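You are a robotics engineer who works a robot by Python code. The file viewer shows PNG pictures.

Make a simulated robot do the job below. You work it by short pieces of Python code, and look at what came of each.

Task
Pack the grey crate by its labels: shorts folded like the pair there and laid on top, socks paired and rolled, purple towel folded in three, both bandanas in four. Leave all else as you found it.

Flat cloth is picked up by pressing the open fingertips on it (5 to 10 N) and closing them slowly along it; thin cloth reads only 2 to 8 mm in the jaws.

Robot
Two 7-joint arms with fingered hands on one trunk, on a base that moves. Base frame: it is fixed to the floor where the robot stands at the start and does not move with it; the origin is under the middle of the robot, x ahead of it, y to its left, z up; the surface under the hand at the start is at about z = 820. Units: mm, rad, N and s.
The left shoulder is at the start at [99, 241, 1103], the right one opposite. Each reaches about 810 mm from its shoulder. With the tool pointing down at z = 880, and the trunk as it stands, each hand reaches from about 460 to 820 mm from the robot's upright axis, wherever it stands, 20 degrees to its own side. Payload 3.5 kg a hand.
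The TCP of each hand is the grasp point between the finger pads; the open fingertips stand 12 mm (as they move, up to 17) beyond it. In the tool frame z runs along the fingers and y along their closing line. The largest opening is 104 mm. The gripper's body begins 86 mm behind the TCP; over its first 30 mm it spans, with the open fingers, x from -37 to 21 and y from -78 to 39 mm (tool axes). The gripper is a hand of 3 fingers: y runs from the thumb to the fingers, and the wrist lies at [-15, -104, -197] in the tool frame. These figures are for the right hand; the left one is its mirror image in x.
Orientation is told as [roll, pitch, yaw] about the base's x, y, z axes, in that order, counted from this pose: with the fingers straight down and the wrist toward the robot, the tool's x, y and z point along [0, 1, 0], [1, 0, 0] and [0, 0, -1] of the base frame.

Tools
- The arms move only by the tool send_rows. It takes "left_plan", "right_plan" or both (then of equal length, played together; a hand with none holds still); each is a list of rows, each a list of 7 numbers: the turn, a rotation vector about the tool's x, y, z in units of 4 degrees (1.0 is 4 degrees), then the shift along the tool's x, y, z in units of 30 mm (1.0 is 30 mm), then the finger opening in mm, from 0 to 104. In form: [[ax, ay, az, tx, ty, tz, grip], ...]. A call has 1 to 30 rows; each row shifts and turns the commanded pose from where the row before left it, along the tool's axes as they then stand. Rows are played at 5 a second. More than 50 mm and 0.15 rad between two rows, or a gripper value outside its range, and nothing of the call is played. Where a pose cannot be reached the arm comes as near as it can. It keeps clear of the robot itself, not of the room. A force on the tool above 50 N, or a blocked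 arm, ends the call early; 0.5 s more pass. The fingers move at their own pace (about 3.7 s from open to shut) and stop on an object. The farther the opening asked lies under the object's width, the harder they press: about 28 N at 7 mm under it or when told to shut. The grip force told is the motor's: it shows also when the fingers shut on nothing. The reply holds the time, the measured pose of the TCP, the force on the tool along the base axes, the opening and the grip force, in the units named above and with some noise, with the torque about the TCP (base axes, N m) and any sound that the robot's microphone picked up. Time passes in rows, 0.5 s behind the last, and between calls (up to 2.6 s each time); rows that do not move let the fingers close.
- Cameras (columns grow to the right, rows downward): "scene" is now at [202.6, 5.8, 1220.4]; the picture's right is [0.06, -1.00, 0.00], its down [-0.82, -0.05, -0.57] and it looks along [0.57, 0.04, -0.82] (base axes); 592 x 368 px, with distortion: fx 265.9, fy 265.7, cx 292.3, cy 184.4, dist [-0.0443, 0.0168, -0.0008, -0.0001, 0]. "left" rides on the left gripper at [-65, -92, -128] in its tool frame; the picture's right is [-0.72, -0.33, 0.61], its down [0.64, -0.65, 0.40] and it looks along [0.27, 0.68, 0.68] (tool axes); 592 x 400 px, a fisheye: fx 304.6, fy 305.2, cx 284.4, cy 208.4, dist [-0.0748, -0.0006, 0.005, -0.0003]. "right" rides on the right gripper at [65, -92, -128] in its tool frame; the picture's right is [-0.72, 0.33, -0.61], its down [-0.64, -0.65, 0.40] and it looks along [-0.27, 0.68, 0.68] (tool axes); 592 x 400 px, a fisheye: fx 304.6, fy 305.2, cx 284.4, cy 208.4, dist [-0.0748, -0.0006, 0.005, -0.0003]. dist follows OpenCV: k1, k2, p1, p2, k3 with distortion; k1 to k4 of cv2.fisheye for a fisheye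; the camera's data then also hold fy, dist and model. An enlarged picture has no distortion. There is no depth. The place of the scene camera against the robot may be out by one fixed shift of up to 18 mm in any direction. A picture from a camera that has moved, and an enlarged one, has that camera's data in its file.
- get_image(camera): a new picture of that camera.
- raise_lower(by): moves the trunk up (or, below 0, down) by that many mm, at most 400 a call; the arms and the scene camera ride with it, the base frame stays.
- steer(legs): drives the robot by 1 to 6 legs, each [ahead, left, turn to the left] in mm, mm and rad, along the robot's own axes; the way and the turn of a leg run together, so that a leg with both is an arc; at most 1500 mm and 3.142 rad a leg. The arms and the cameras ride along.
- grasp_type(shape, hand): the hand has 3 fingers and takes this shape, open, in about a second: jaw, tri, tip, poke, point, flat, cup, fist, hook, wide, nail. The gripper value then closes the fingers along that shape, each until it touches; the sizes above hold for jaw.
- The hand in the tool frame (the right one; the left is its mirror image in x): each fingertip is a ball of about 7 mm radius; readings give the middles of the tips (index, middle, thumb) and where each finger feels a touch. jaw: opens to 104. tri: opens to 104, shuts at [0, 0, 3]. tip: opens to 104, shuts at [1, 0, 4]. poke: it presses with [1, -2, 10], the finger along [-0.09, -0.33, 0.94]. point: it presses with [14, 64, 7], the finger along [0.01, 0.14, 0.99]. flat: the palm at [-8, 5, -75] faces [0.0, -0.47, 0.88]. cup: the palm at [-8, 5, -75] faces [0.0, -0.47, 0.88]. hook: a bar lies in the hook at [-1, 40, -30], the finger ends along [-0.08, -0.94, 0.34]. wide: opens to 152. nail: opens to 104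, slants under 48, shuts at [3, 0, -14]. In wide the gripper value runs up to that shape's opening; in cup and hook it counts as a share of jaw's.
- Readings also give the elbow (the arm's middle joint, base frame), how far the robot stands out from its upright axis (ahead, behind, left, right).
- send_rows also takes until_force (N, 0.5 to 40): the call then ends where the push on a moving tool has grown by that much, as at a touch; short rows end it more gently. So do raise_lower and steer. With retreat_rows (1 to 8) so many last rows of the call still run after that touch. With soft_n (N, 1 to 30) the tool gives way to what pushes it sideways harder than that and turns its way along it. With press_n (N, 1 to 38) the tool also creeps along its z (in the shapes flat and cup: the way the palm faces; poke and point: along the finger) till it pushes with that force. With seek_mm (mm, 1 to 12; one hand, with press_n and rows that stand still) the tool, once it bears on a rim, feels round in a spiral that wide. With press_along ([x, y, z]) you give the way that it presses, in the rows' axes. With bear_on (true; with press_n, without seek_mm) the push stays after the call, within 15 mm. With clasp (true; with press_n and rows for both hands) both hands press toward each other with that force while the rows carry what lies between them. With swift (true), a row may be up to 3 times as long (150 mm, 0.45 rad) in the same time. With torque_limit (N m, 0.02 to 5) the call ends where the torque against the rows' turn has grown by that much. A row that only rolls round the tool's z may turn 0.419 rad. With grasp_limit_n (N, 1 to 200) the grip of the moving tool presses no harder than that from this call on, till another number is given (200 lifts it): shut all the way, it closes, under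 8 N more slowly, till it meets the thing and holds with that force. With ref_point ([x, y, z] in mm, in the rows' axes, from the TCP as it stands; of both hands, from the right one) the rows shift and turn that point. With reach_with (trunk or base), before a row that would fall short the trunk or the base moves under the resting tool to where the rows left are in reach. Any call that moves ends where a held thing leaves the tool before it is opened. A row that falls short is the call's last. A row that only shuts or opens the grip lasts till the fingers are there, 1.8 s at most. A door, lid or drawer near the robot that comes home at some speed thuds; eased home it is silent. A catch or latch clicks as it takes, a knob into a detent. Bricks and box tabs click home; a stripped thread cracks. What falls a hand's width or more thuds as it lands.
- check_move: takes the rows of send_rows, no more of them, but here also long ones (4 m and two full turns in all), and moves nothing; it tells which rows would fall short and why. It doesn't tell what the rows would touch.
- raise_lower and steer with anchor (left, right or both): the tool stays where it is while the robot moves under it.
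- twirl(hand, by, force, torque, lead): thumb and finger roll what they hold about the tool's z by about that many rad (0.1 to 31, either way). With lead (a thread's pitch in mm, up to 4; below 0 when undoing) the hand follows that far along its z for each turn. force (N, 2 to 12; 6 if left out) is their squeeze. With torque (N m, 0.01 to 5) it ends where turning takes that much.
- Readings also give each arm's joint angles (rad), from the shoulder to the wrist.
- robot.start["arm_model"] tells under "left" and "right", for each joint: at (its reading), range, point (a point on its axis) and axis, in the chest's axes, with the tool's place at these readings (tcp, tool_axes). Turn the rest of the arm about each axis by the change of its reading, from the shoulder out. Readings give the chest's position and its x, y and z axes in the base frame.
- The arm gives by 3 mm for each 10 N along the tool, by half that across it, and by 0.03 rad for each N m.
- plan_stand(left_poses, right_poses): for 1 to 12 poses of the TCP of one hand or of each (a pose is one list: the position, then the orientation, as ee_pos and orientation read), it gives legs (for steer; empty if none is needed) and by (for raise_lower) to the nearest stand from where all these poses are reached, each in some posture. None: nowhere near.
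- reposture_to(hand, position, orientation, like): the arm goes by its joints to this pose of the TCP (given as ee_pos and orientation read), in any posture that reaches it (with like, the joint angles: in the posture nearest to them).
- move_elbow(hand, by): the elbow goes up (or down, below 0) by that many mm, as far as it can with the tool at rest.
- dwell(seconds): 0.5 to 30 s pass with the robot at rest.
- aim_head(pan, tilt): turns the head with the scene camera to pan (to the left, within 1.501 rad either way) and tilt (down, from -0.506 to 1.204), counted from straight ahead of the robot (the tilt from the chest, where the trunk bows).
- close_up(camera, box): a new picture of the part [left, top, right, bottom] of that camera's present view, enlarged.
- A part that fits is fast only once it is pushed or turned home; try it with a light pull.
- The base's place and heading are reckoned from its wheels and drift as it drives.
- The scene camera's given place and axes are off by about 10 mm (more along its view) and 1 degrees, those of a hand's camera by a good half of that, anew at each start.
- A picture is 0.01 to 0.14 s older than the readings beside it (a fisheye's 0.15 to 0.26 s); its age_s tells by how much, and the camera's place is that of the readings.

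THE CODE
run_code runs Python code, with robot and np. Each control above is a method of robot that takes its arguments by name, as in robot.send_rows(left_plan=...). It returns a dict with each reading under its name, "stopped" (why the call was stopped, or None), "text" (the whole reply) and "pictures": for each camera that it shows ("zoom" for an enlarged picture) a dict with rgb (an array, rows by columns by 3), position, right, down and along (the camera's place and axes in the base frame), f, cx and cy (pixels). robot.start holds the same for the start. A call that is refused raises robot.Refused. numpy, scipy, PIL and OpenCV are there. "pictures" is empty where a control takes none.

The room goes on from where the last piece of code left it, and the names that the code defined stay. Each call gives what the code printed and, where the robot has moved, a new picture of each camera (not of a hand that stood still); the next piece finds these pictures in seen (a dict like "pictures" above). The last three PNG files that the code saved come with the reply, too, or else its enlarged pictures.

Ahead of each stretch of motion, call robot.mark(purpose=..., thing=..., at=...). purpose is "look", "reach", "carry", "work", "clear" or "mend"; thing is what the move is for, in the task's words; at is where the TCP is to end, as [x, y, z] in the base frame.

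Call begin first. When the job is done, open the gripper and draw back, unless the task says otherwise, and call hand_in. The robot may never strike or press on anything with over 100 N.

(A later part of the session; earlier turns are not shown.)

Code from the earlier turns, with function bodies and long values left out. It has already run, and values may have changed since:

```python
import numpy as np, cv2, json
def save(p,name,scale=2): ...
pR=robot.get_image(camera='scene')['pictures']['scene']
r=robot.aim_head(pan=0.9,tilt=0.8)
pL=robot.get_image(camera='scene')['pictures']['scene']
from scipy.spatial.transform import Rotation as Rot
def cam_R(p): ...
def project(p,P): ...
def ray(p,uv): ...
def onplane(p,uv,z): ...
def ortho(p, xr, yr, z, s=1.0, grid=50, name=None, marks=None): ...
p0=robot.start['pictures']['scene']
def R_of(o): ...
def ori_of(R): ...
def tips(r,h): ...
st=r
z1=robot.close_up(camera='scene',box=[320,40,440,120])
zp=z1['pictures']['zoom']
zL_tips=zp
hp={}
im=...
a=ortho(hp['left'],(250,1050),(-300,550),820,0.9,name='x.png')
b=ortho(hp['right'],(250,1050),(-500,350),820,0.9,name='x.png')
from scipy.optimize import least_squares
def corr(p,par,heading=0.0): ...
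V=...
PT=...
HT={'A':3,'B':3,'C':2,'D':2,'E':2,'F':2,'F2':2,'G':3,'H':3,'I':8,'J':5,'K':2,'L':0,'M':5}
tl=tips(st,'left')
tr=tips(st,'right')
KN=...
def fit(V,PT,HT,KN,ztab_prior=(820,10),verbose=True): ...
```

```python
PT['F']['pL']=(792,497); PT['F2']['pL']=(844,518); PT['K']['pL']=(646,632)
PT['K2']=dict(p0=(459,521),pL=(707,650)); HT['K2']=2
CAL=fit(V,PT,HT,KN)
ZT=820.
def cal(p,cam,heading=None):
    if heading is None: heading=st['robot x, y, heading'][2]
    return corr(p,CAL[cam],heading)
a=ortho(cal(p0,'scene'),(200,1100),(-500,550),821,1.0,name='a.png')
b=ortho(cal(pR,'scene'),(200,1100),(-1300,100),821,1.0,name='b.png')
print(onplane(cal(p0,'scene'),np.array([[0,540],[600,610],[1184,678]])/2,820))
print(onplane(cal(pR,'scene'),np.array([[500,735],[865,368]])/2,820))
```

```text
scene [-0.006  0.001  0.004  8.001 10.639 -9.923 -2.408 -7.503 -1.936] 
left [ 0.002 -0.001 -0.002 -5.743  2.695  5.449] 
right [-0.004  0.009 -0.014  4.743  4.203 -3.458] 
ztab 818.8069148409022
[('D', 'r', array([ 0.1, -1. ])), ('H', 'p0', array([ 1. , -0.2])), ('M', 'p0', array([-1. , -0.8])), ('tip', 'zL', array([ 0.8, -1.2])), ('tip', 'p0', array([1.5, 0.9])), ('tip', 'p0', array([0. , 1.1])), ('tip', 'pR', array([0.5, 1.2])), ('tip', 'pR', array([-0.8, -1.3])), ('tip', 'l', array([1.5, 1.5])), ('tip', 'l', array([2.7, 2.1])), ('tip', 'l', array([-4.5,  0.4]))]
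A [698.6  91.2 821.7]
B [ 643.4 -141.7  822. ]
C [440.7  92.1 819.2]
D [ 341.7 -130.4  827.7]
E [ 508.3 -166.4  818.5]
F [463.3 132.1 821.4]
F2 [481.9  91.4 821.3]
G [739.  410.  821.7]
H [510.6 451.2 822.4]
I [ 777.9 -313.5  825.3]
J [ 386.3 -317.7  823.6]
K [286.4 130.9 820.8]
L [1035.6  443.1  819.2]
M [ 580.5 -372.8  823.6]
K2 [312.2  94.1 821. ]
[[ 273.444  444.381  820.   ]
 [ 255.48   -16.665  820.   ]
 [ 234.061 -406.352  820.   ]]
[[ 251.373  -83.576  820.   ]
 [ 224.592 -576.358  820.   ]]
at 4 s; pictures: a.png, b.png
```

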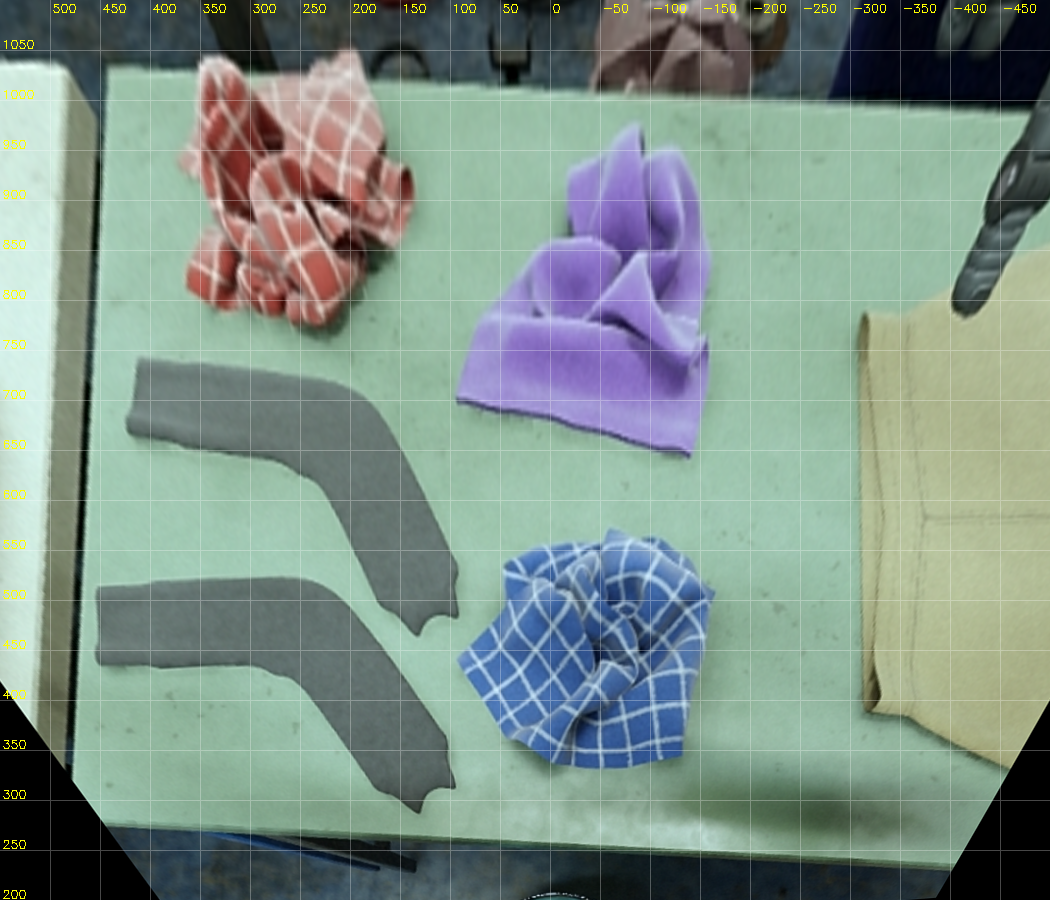

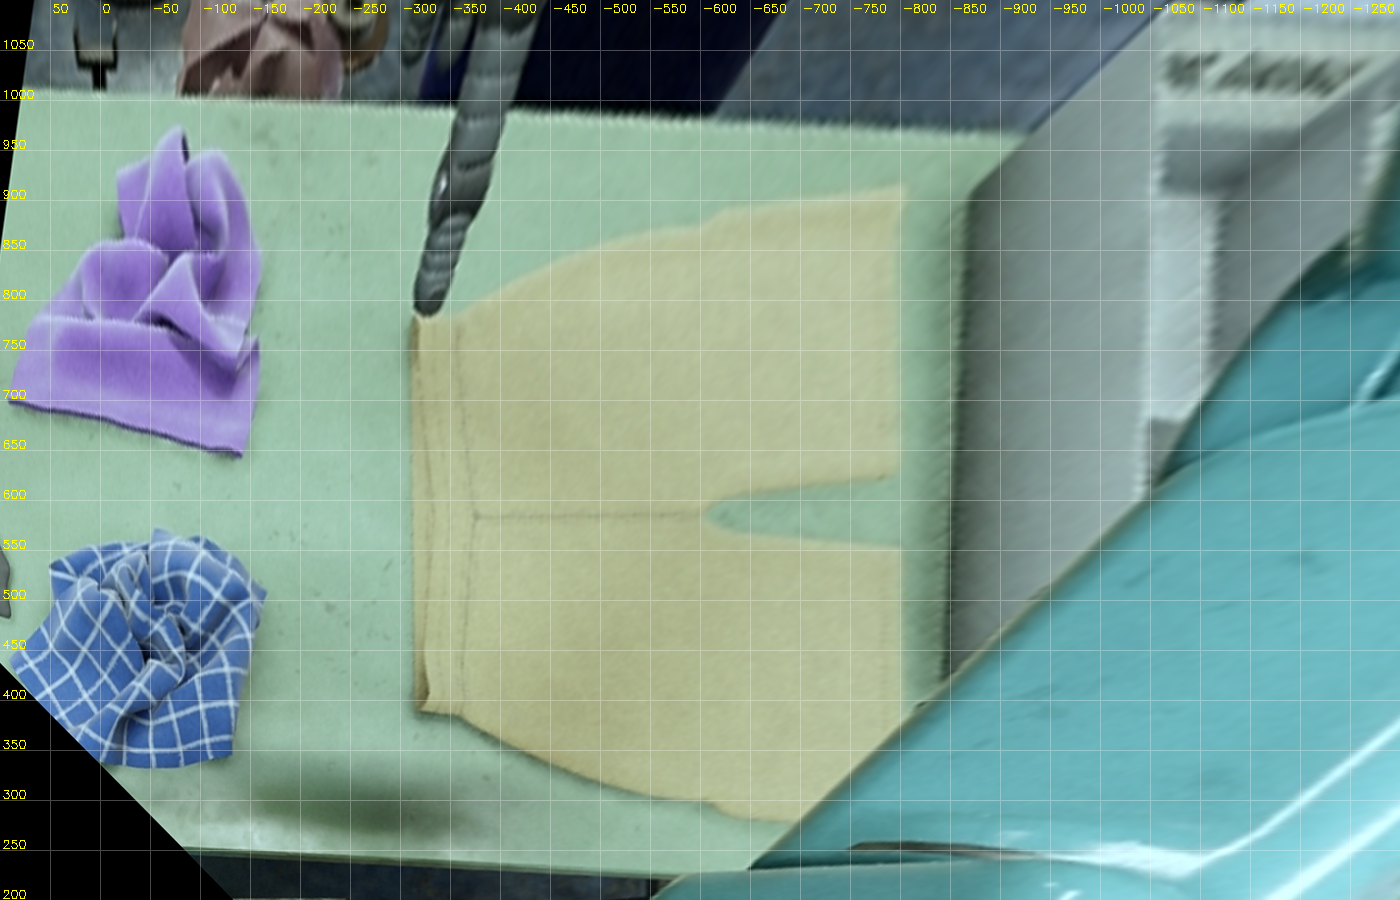

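```python
robot.mark(purpose="reach",thing="shorts",at=[480,-836,1048])
r=robot.steer(legs=[[-20,-620,-0.045]]); st=r
print(r['text'])
robot.mark(purpose="look",thing="grey crate",at=r['right_ee_pos'])
r=robot.aim_head(pan=-0.55,tilt=0.85); st=r
p1=robot.get_image(camera='scene')['pictures']['scene']; save(p1,'a.png',2.5)
ortho(cal(p1,'scene'),(150,1100),(-1700,-300),821,1.0,name='b.png');
```

```text
clock: 7.4
left_ee_pos: [477.4, -367.8, 1054.2]
left_orientation: [0.004, 0.004, -0.051]
left_force: [0.2, -0.6, -0.2]
left_ft_torque: [0.09, 0.03, 0.02]
left_width: 103.6
left_gripper_force: 0.0
left_shape: jaw
left_fingertips: [[-6.5, 57.8, 3.1], [10.6, 58.6, 4.7], [0.0, -59.0, 1.8]]
left_joint angles: [1.819, 1.077, -1.042, 2.126, 1.316, -1.693, 0.953]
left_elbow: [255.0, -131.0, 1121.0]
right_ee_pos: [479.2, -830.8, 1047.8]
right_orientation: [0.002, 0.0, -0.047]
right_force: [-0.2, -0.1, 0.0]
right_ft_torque: [0.02, -0.03, 0.02]
right_width: 103.6
right_gripper_force: 0.0
right_shape: jaw
right_fingertips: [[5.6, 58.3, 2.9], [-11.2, 59.7, 3.4], [-0.1, -58.8, 1.2]]
right_joint angles: [1.887, 0.834, -1.175, 2.053, 1.237, -1.707, 1.121]
right_elbow: [264.0, -1073.0, 1135.0]
trunk travel left (down, up): [-201.0, 553.0]
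robot x, y, heading: [-31.6, -607.2, -0.05]
stands out: [600.0, 240.0, 570.0, 520.0]
chest position: [46.9, -616.4, 1107.2]
chest axes: [[0.9743, -0.0476, -0.2202], [0.0489, 0.9988, 0.0003], [0.2199, -0.011, 0.9755]]
head pan, tilt: [0.901, 0.799]
at 9 s; pictures: scene, right, left, a.png, b.png
```

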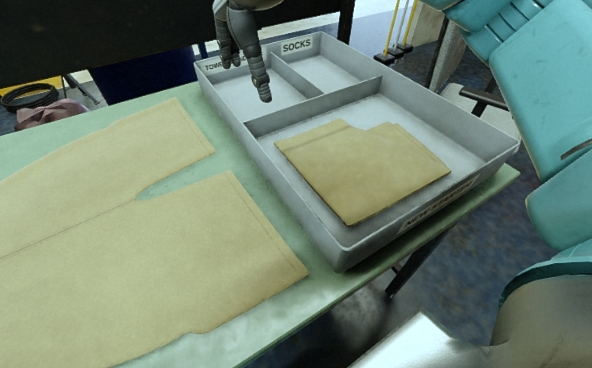

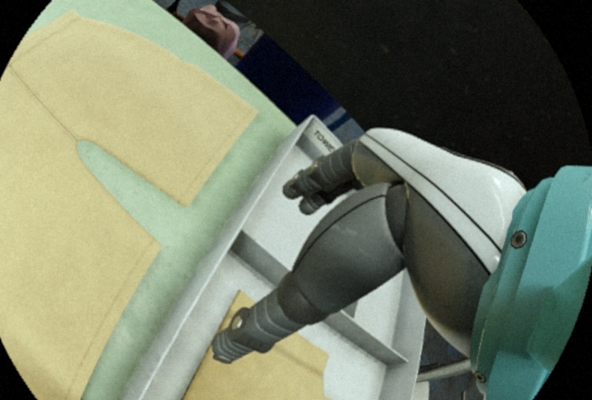

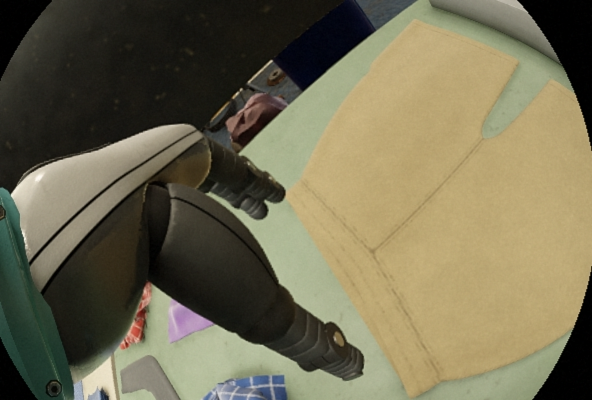

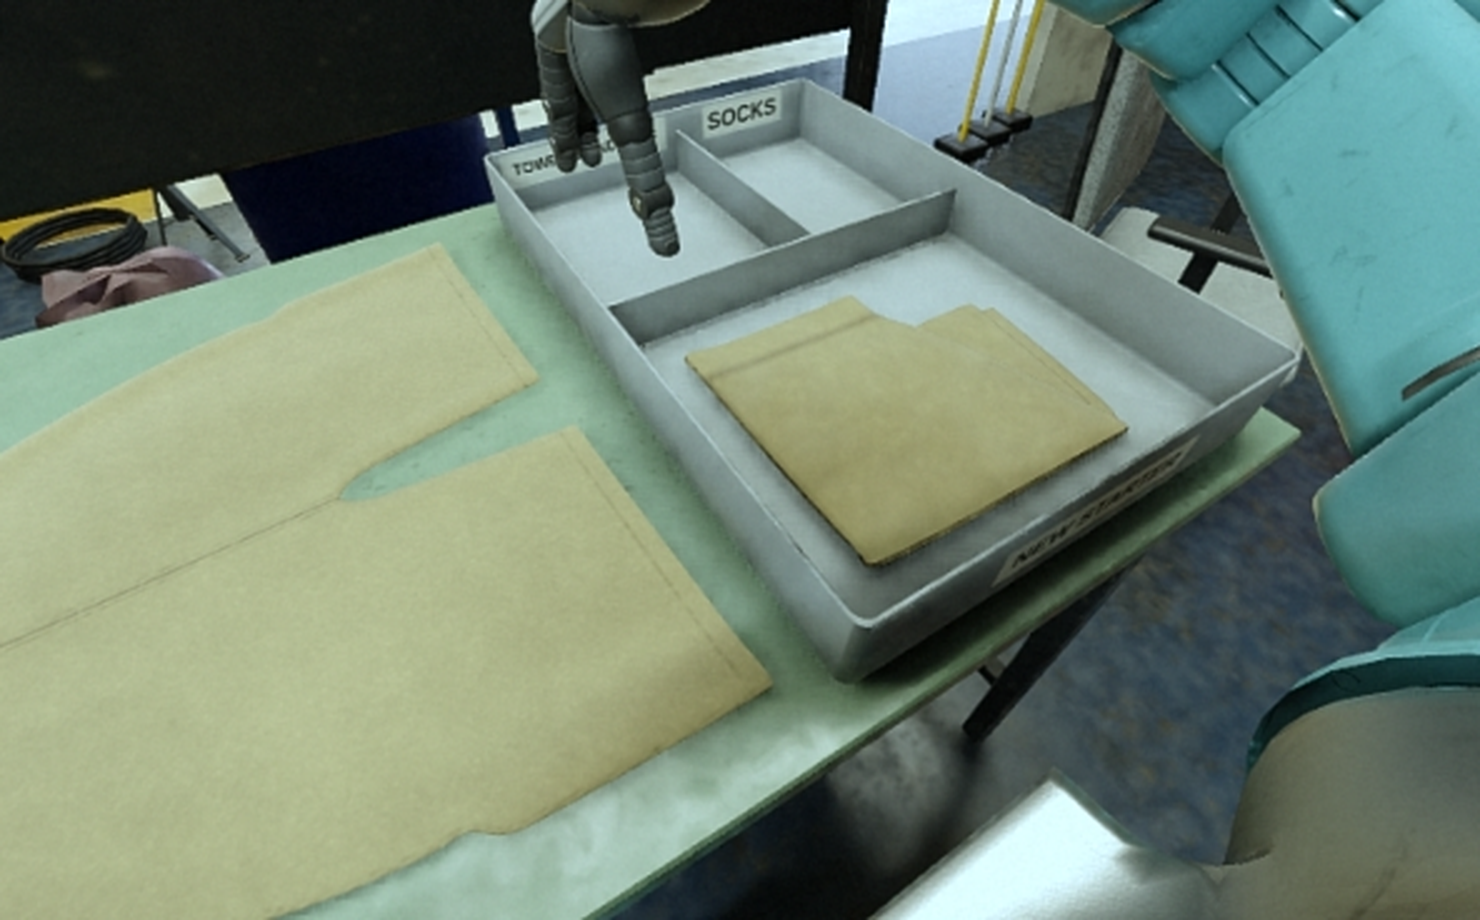

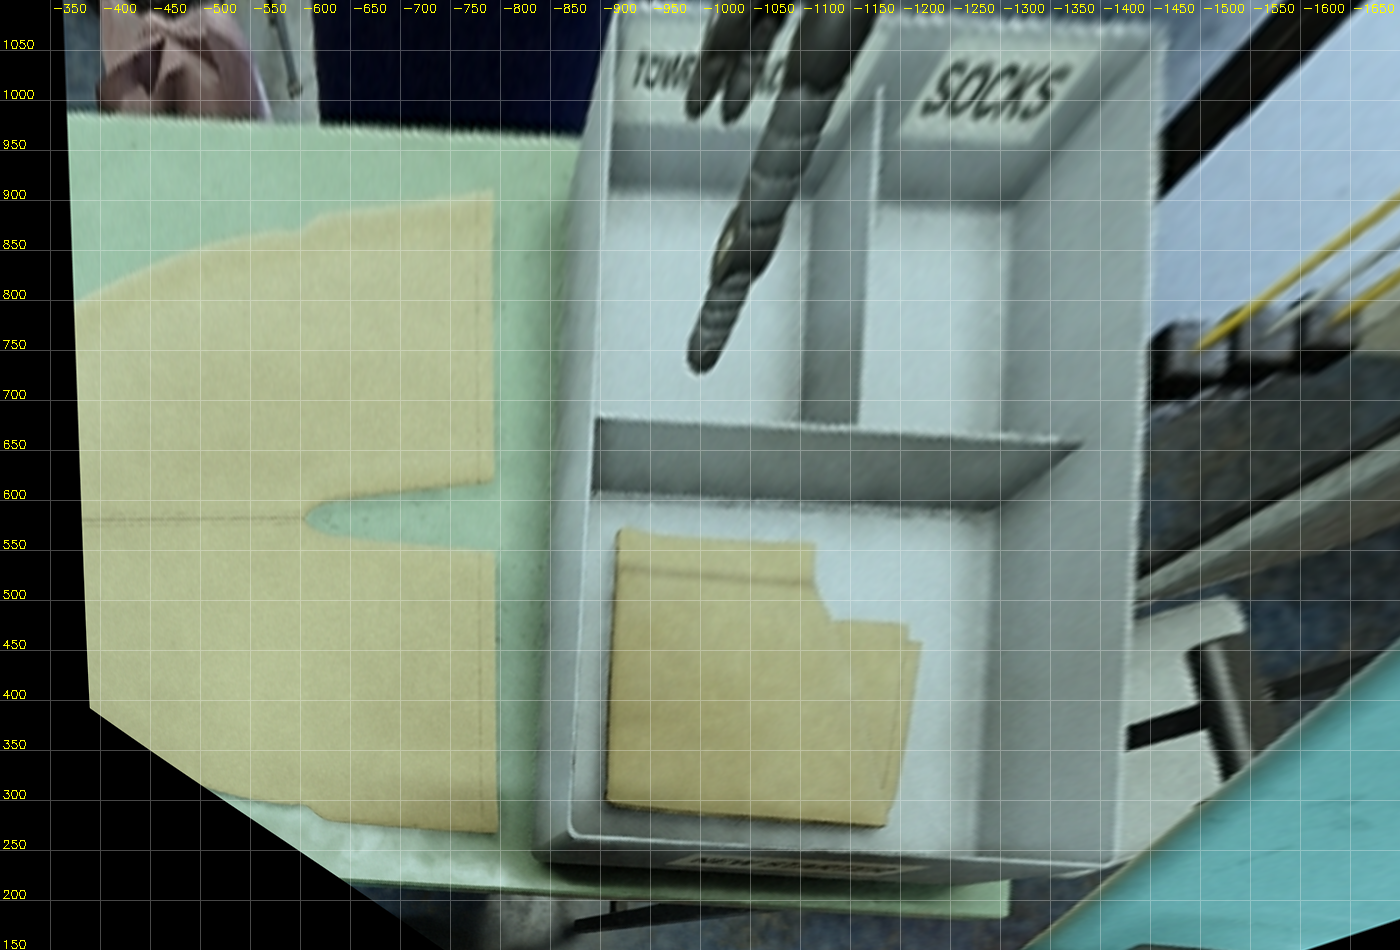

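```python
z=robot.close_up(camera='scene',box=[265,105,465,235])['pictures']['zoom']; zModel=z; save(z,'a.png',2.2)
z=robot.close_up(camera='scene',box=[190,20,340,100])['pictures']['zoom']; save(z,'b.png',2)
z=robot.close_up(camera='right',box=[280,100,380,170])['pictures']['zoom']; save(z,'c.png',1.5)
```

```text
at 9 s; pictures: a.png, b.png, c.png
```

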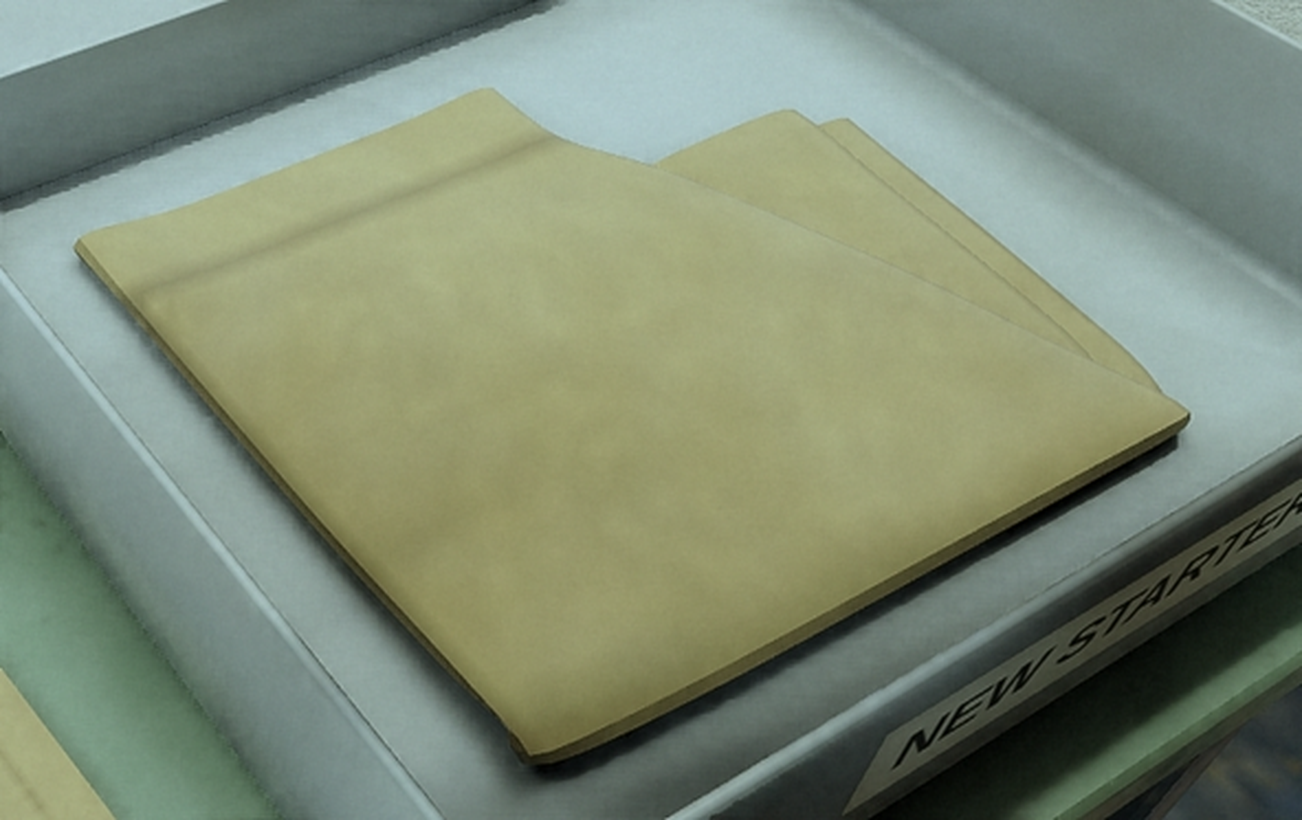

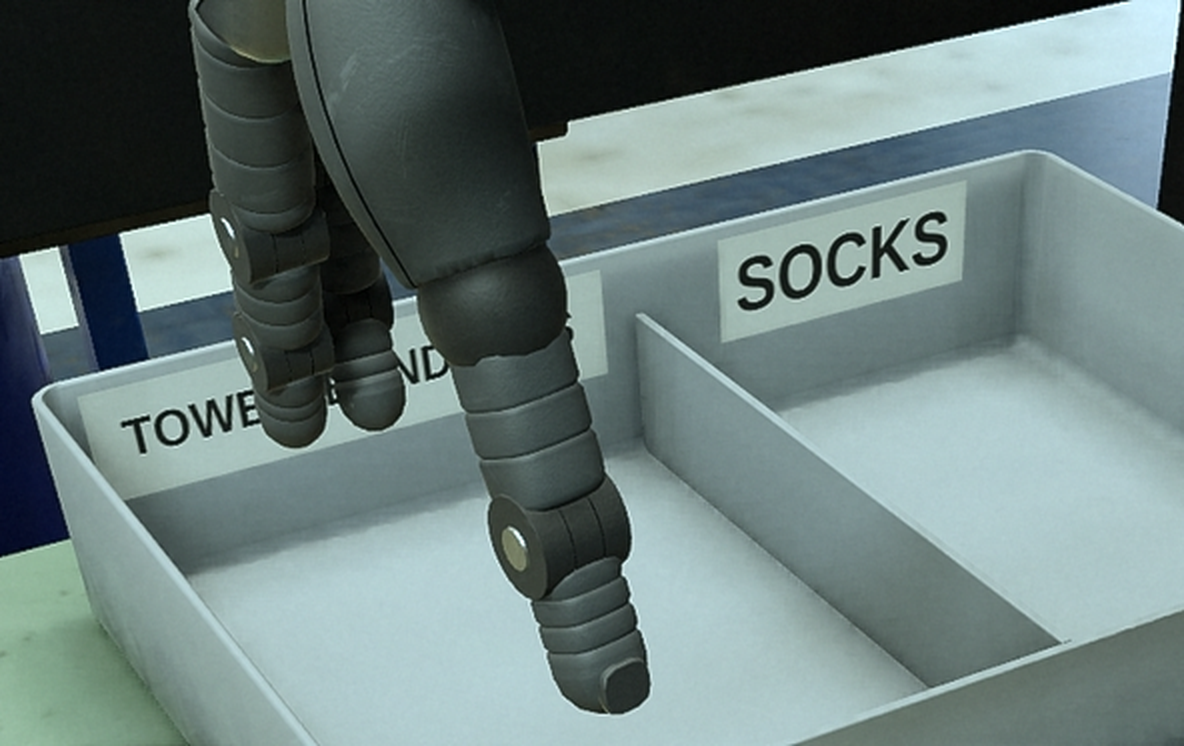

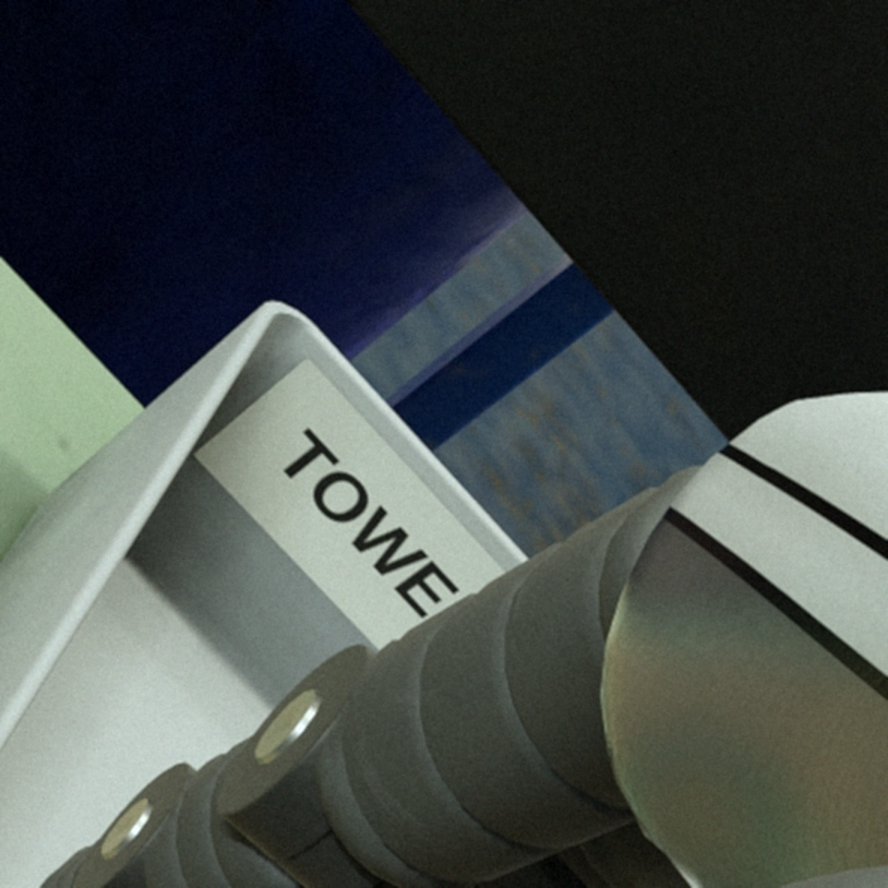

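```python
AM=robot.start['arm_model']
def chestT(r):
    T=np.eye(4); T[:3,:3]=np.array(r['chest axes']).T; T[:3,3]=r['chest position']; return T
def fk(h,q,full=False):
    m=AM[h]; T=np.eye(4); pts=[]; axs=[]
    for i in range(7):
        a=np.array(m['axis'][i]); a/=np.linalg.norm(a); p=np.array(m['point'][i])
        pts.append(T[:3,:3]@p+T[:3,3]); axs.append(T[:3,:3]@a)
        R=cv2.Rodrigues(a*(q[i]-m['at'][i]))[0]
        A=np.eye(4); A[:3,:3]=R; A[:3,3]=p-R@p; T=T@A
    E=np.eye(4); E[:3,:3]=Rot.from_matrix(np.array(m['tool_axes']).T).as_matrix(); E[:3,3]=m['tcp']
    return (T@E,np.array(pts),np.array(axs)) if full else T@E
for h in('left','right'):
    print((chestT(st)@fk(h,st[h+'_joint angles']))[:3,3], st[h+'_ee_pos'])
for x in (800,850,885,950,1000):
    for yaw in (0,0.8,1.57):
        try:
            o=robot.plan_stand(right_poses=[[x,-770,832,0,0,yaw]])
            print(x,yaw,{k:v for k,v in o.items() if k not in('pictures','text','stopped')})
        except Exception as e: print(x,yaw,e)
print(o['text'])
```

```text
[ 477.343 -368.056 1053.815] [477.3, -367.8, 1054.1]
[ 478.991 -830.57  1047.408] [479.2, -830.9, 1047.9]
800 0 {'legs': [[75.0, 0.0, 0.0], [0.0, 0.0, 0.524]], 'by': 0.0}
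800 0.8 {'legs': [[75.0, -75.0, 0.0], [0.0, 0.0, 1.047]], 'by': 0.0}
800 1.57 {'legs': [[150.0, -150.0, 0.0], [0.0, 0.0, 1.047]], 'by': 100.0}
850 0 {'legs': [[75.0, -75.0, 0.0], [0.0, 0.0, 1.047]], 'by': 0.0}
850 0.8 {'legs': [[150.0, -75.0, 0.0], [0.0, 0.0, 1.047]], 'by': 100.0}
850 1.57 {'legs': [[150.0, -150.0, 0.0], [0.0, 0.0, 1.047]], 'by': 100.0}
885 0 {'legs': [[150.0, -75.0, 0.0], [0.0, 0.0, 1.047]], 'by': 100.0}
885 0.8 {'legs': [[150.0, -75.0, 0.0], [0.0, 0.0, 1.047]], 'by': 100.0}
885 1.57 {'legs': None, 'by': None}
950 0 {'legs': [[150.0, -75.0, 0.0], [0.0, 0.0, 1.047]], 'by': 100.0}
950 0.8 {'legs': None, 'by': None}
950 1.57 {'legs': None, 'by': None}
1000 0 {'legs': None, 'by': None}
1000 0.8 {'legs': None, 'by': None}
1000 1.57 {'legs': None, 'by': None}
legs: None
by: None
at 9 s; pictures: scene
```

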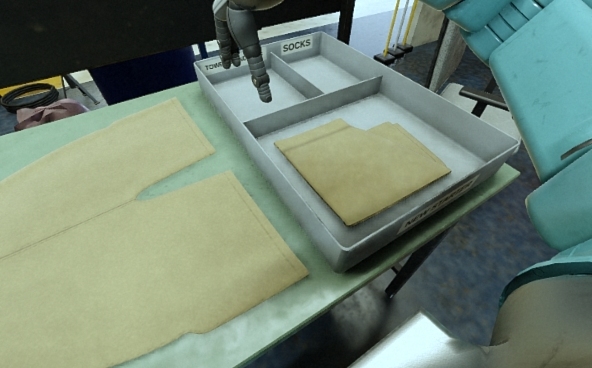

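```python
def pose(r,h): return np.array(r[h+'_ee_pos'],float),R_of(r[h+'_orientation'])
def Rdown(yaw=0,pitch=0,roll=0): return R_of([roll,pitch,yaw])
def to_rows(p0,R0,seq):
    rows=[]; p=np.array(p0,float); R=R0
    for (P,RR,g) in seq:
        P=np.array(P,float)
        rv=Rot.from_matrix(R.T@RR).as_rotvec()/np.radians(4)
        t=R.T@(P-p)/30
        rows.append([float(v) for v in list(rv)+list(t)+[g]]); p=P; R=RR
    return rows
def ik(h,Tc,P,R,q0,iters=60,qref=None):
    rng=np.array(AM[h]['range']); lo=rng[:,0]+0.03; hi=rng[:,1]-0.03
    Td=np.eye(4); Td[:3,:3]=R; Td[:3,3]=P; Td=np.linalg.inv(Tc)@Td
    q=np.clip(np.array(q0,float),lo,hi)
    for it in range(iters):
        T,pts,axs=fk(h,q,True)
        e=np.r_[Td[:3,3]-T[:3,3],200*cv2.Rodrigues(Td[:3,:3]@T[:3,:3].T)[0].ravel()]
        if np.linalg.norm(e)<0.3: break
        J=np.vstack([np.cross(axs,T[:3,3]-pts).T,200*axs.T])
        act=np.ones(7)
        for _ in range(3):
            Ja=J*act
            dq=Ja.T@np.linalg.solve(Ja@Ja.T+(15**2)*np.eye(6),e)
            bad=((q<=lo+1e-6)&(dq<0))|((q>=hi-1e-6)&(dq>0))
            if not bad.any(): break
            act[bad]=0
        m=np.abs(dq).max()
        if m>0.25: dq*=0.25/m
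        q=np.clip(q+dq,lo,hi)
    return q,np.linalg.norm(e)
p,R=pose(st,'right')
for P,RR in [([800,-770,832],Rdown(0)),([885,-770,832],Rdown(0)),([885,-770,832],Rdown(0,-0.4)),([290,-770,832],Rdown(0))]:
    o=robot.check_move(right_plan=to_rows(p,R,[(P,RR,60)])); print(o['text']); print()
print(Rdown(0,-0.4)[:,2])
```

```text
right hand would fall short: row 1 (row 1: the arm is stretched; short by 76.0 mm and 0.0 rad; the last pose is in reach with the trunk moved by -200.0 mm; with reach_with the robot looks for a place from which the rows are in reach)
right fingertips at the last pose, as now bent (base frame): [[858.0, -764.0, 829.0], [859.0, -781.0, 828.0], [741.0, -770.0, 830.0]]

right hand would fall short: row 1 (row 1: the arm is stretched; short by 166.0 mm and 0.017 rad; no clear posture reaches the last pose from here; it does with the base 200.0 mm ahead and 0.0 to the left; with reach_with the robot looks for a place from which the rows are in reach)
right fingertips at the last pose, as now bent (base frame): [[943.0, -764.0, 829.0], [944.0, -781.0, 828.0], [826.0, -770.0, 830.0]]

right hand would fall short: row 1 (row 1: the arm is stretched; short by 109.0 mm and 0.105 rad; the last pose is in reach with the trunk moved by -200.0 mm; with reach_with the robot looks for a place from which the rows are in reach)
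right fingertips at the last pose, as now bent (base frame): [[940.0, -764.0, 852.0], [941.0, -781.0, 851.0], [831.0, -770.0, 807.0]]

right hand would fall short: row 1 (row 1: joint 4 at its end (1 is at the shoulder); short by 148.0 mm and 0.035 rad; the last pose is in reach with the trunk moved by 100.0 mm; with reach_with the robot looks for a place from which the rows are in reach)
right fingertips at the last pose, as now bent (base frame): [[348.0, -764.0, 829.0], [349.0, -781.0, 828.0], [231.0, -770.0, 830.0]]

[ 0.389  0.    -0.921]
at 9 s; pictures: scene
```

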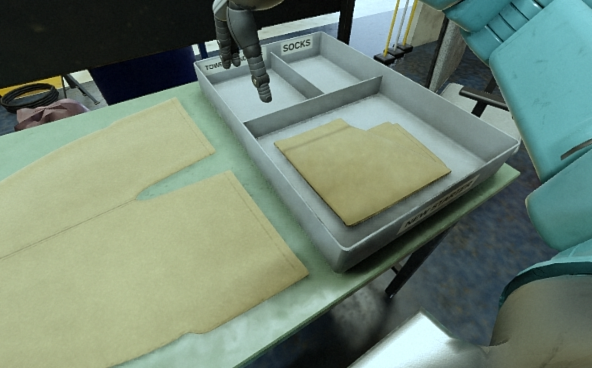

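```python
def ps(**k):
    o=robot.plan_stand(**k); return o['legs'],o['by']
print('free space test',ps(right_poses=[[-600,-1800,832,0,0,-1.57]]), ps(right_poses=[[-1500,-600,832,0,0,3.14]]))
for x in (760,800,830,860,885,920,950):
    print(x,'sym',ps(right_poses=[[x,-840,832,0,0,0]],left_poses=[[x,-380,832,0,0,0]]), 'task',ps(right_poses=[[x,-770,832,0,0,0]],left_poses=[[760,-340,832,0,0,0]]))
```

```text
free space test ([[-450.0, -450.0, 0.0]], 0.0) ([[-900.0, 75.0, 0.0], [0.0, 0.0, -0.524]], 0.0)
760 sym ([[150.0, 0.0, 0.0]], 100.0) task ([[150.0, 75.0, 0.0]], 100.0)
800 sym ([[150.0, 0.0, 0.0]], 100.0) task ([[150.0, 75.0, 0.0]], 100.0)
830 sym (None, None) task ([[150.0, 75.0, 0.0], [0.0, 0.0, 0.262]], 100.0)
860 sym (None, None) task ([[150.0, 75.0, 0.0], [0.0, 0.0, 0.262]], 100.0)
885 sym (None, None) task (None, None)
920 sym (None, None) task (None, None)
950 sym (None, None) task (None, None)
at 9 s; pictures: scene
```

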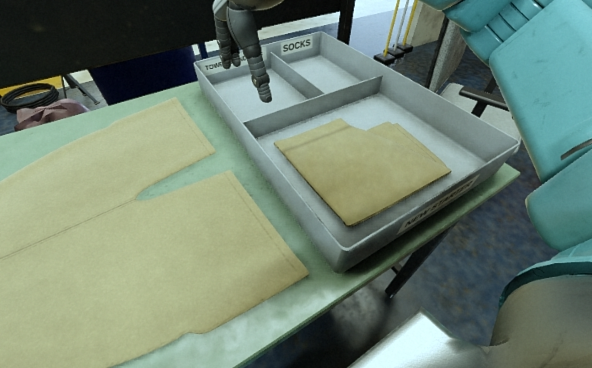

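```python
import time
robot.mark(purpose="reach",thing="shorts",at=[479,-831,1148])
r=robot.raise_lower(by=100); st=r
r=robot.aim_head(pan=0.0,tilt=1.0); st=r
print(r['text'])
def shot():
    return cal(robot.get_image(camera='scene')['pictures']['scene'],'scene')
p2=shot()
ortho(p2,(150,1050),(-1150,-150),823,1.3,name='a.png');
```

```text
clock: 12.5
left_ee_pos: [477.1, -367.7, 1154.1]
left_orientation: [0.0, 0.002, -0.051]
left_force: [-0.2, -0.3, -0.6]
left_ft_torque: [0.04, -0.05, 0.02]
left_width: 103.6
left_gripper_force: 0.1
left_shape: jaw
left_fingertips: [[-6.5, 57.8, 3.1], [10.6, 58.6, 4.7], [0.0, -59.0, 1.8]]
left_joint angles: [1.452, 0.894, -0.714, 2.002, 1.133, -1.852, 0.813]
left_elbow: [258.0, -162.0, 1176.0]
right_ee_pos: [479.1, -831.0, 1147.8]
right_orientation: [0.003, 0.003, -0.049]
right_force: [0.1, 0.2, -0.2]
right_ft_torque: [-0.01, 0.0, 0.0]
right_width: 103.6
right_gripper_force: 0.0
right_shape: jaw
right_fingertips: [[5.6, 58.3, 2.9], [-11.2, 59.7, 3.4], [-0.1, -58.8, 1.2]]
right_joint angles: [1.52, 0.663, -0.838, 1.916, 1.018, -1.883, 0.927]
right_elbow: [263.0, -1037.0, 1179.0]
trunk travel left (down, up): [-301.0, 453.0]
robot x, y, heading: [-31.7, -607.6, -0.05]
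stands out: [600.0, 240.0, 540.0, 480.0]
chest position: [13.1, -614.8, 1207.1]
chest axes: [[0.9908, -0.0485, -0.1264], [0.0489, 0.9988, 0.0], [0.1262, -0.0062, 0.992]]
head pan, tilt: [0.0, 1.0]
at 13 s; pictures: scene, right, left, a.png
```

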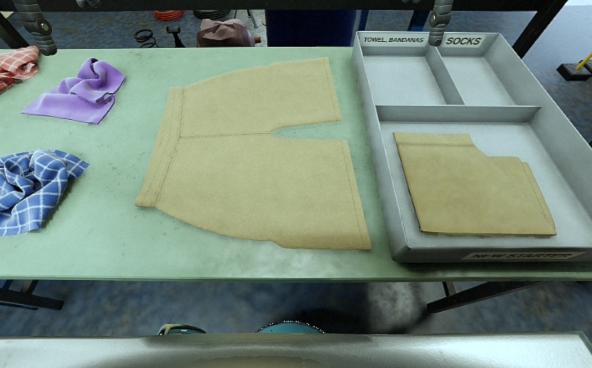

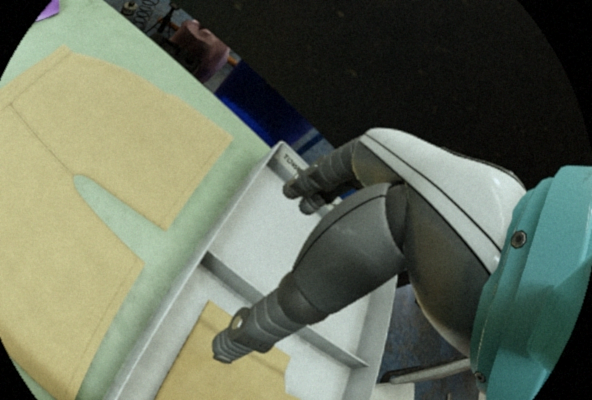

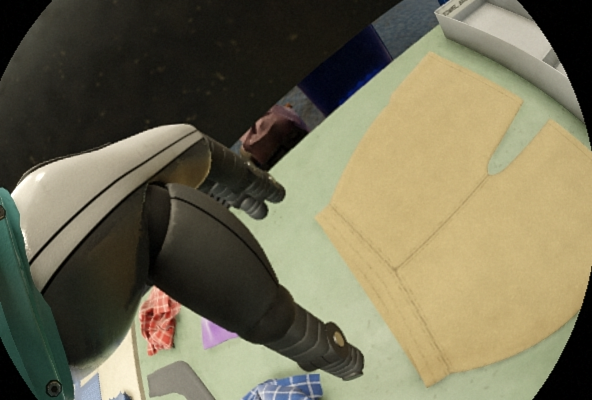

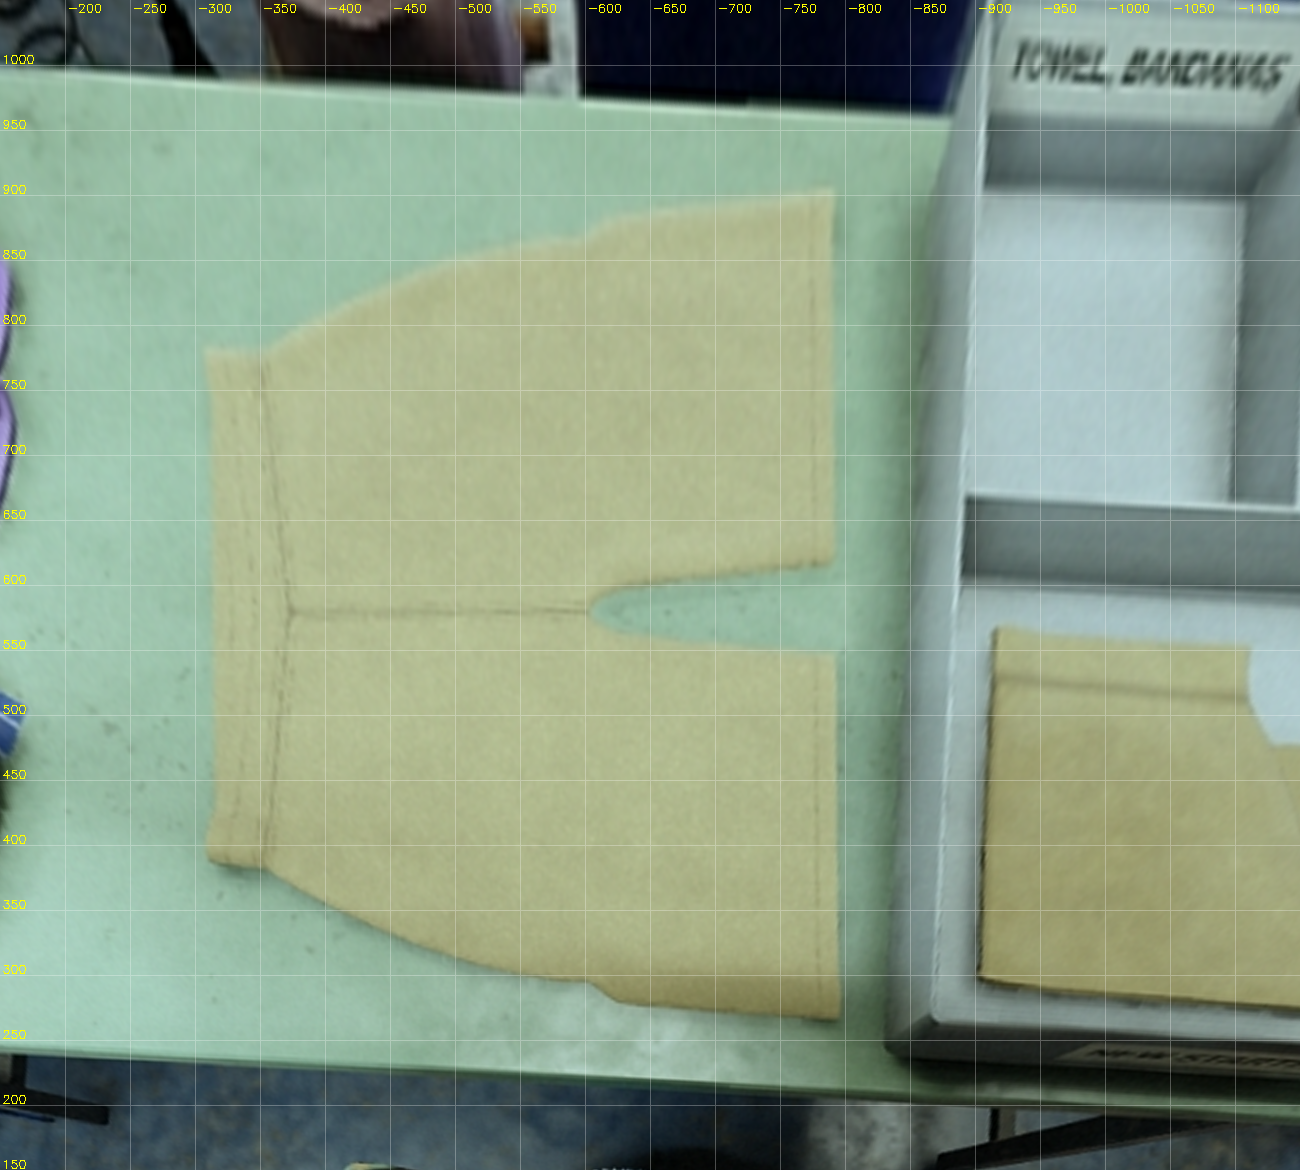

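```python
def zoom(box,cam='scene'):
    return cal(robot.close_up(camera=cam,box=box)['pictures']['zoom'],cam)
def tri(obs):
    A=np.zeros((3,3)); b=np.zeros(3); L=[]
    for p,uv in obs:
        d=ray(p,uv)[0]; M=np.eye(3)-np.outer(d,d); A+=M; b+=M@p['position']; L.append((M,p['position']))
    X=np.linalg.solve(A,b)
    return X.round(1),[round(float(np.linalg.norm(M@(X-c))),1) for M,c in L]
zM2=zoom([380,110,592,270]); save(zM2,'a.png',2.2)
zC2=zoom([340,20,560,140]); save(zC2,'b.png',2.2)
hl2=cal(robot.get_image(camera='left')['pictures']['left'],'left'); hr2=cal(robot.get_image(camera='right')['pictures']['right'],'right')
a=ortho(hl2,(250,1000),(-950,-250),823,1.0,name='c.png'); b=ortho(hr2,(250,1000),(-1100,-300),823,1.0,name='c.png')
save(np.hstack([a,b]),'c.png',1)
print(ps(right_poses=[[860,-765,832,0,0,0]],left_poses=[[740,-332,832,0,0,0]]))
print(ps(right_poses=[[875,-765,832,0,0,0]],left_poses=[[755,-332,832,0,0,0]]))
```

```text
([[150.0, 75.0, 0.0], [0.0, 0.0, 0.262]], 0.0)
(None, None)
at 13 s; pictures: scene, a.png, b.png, c.png
```

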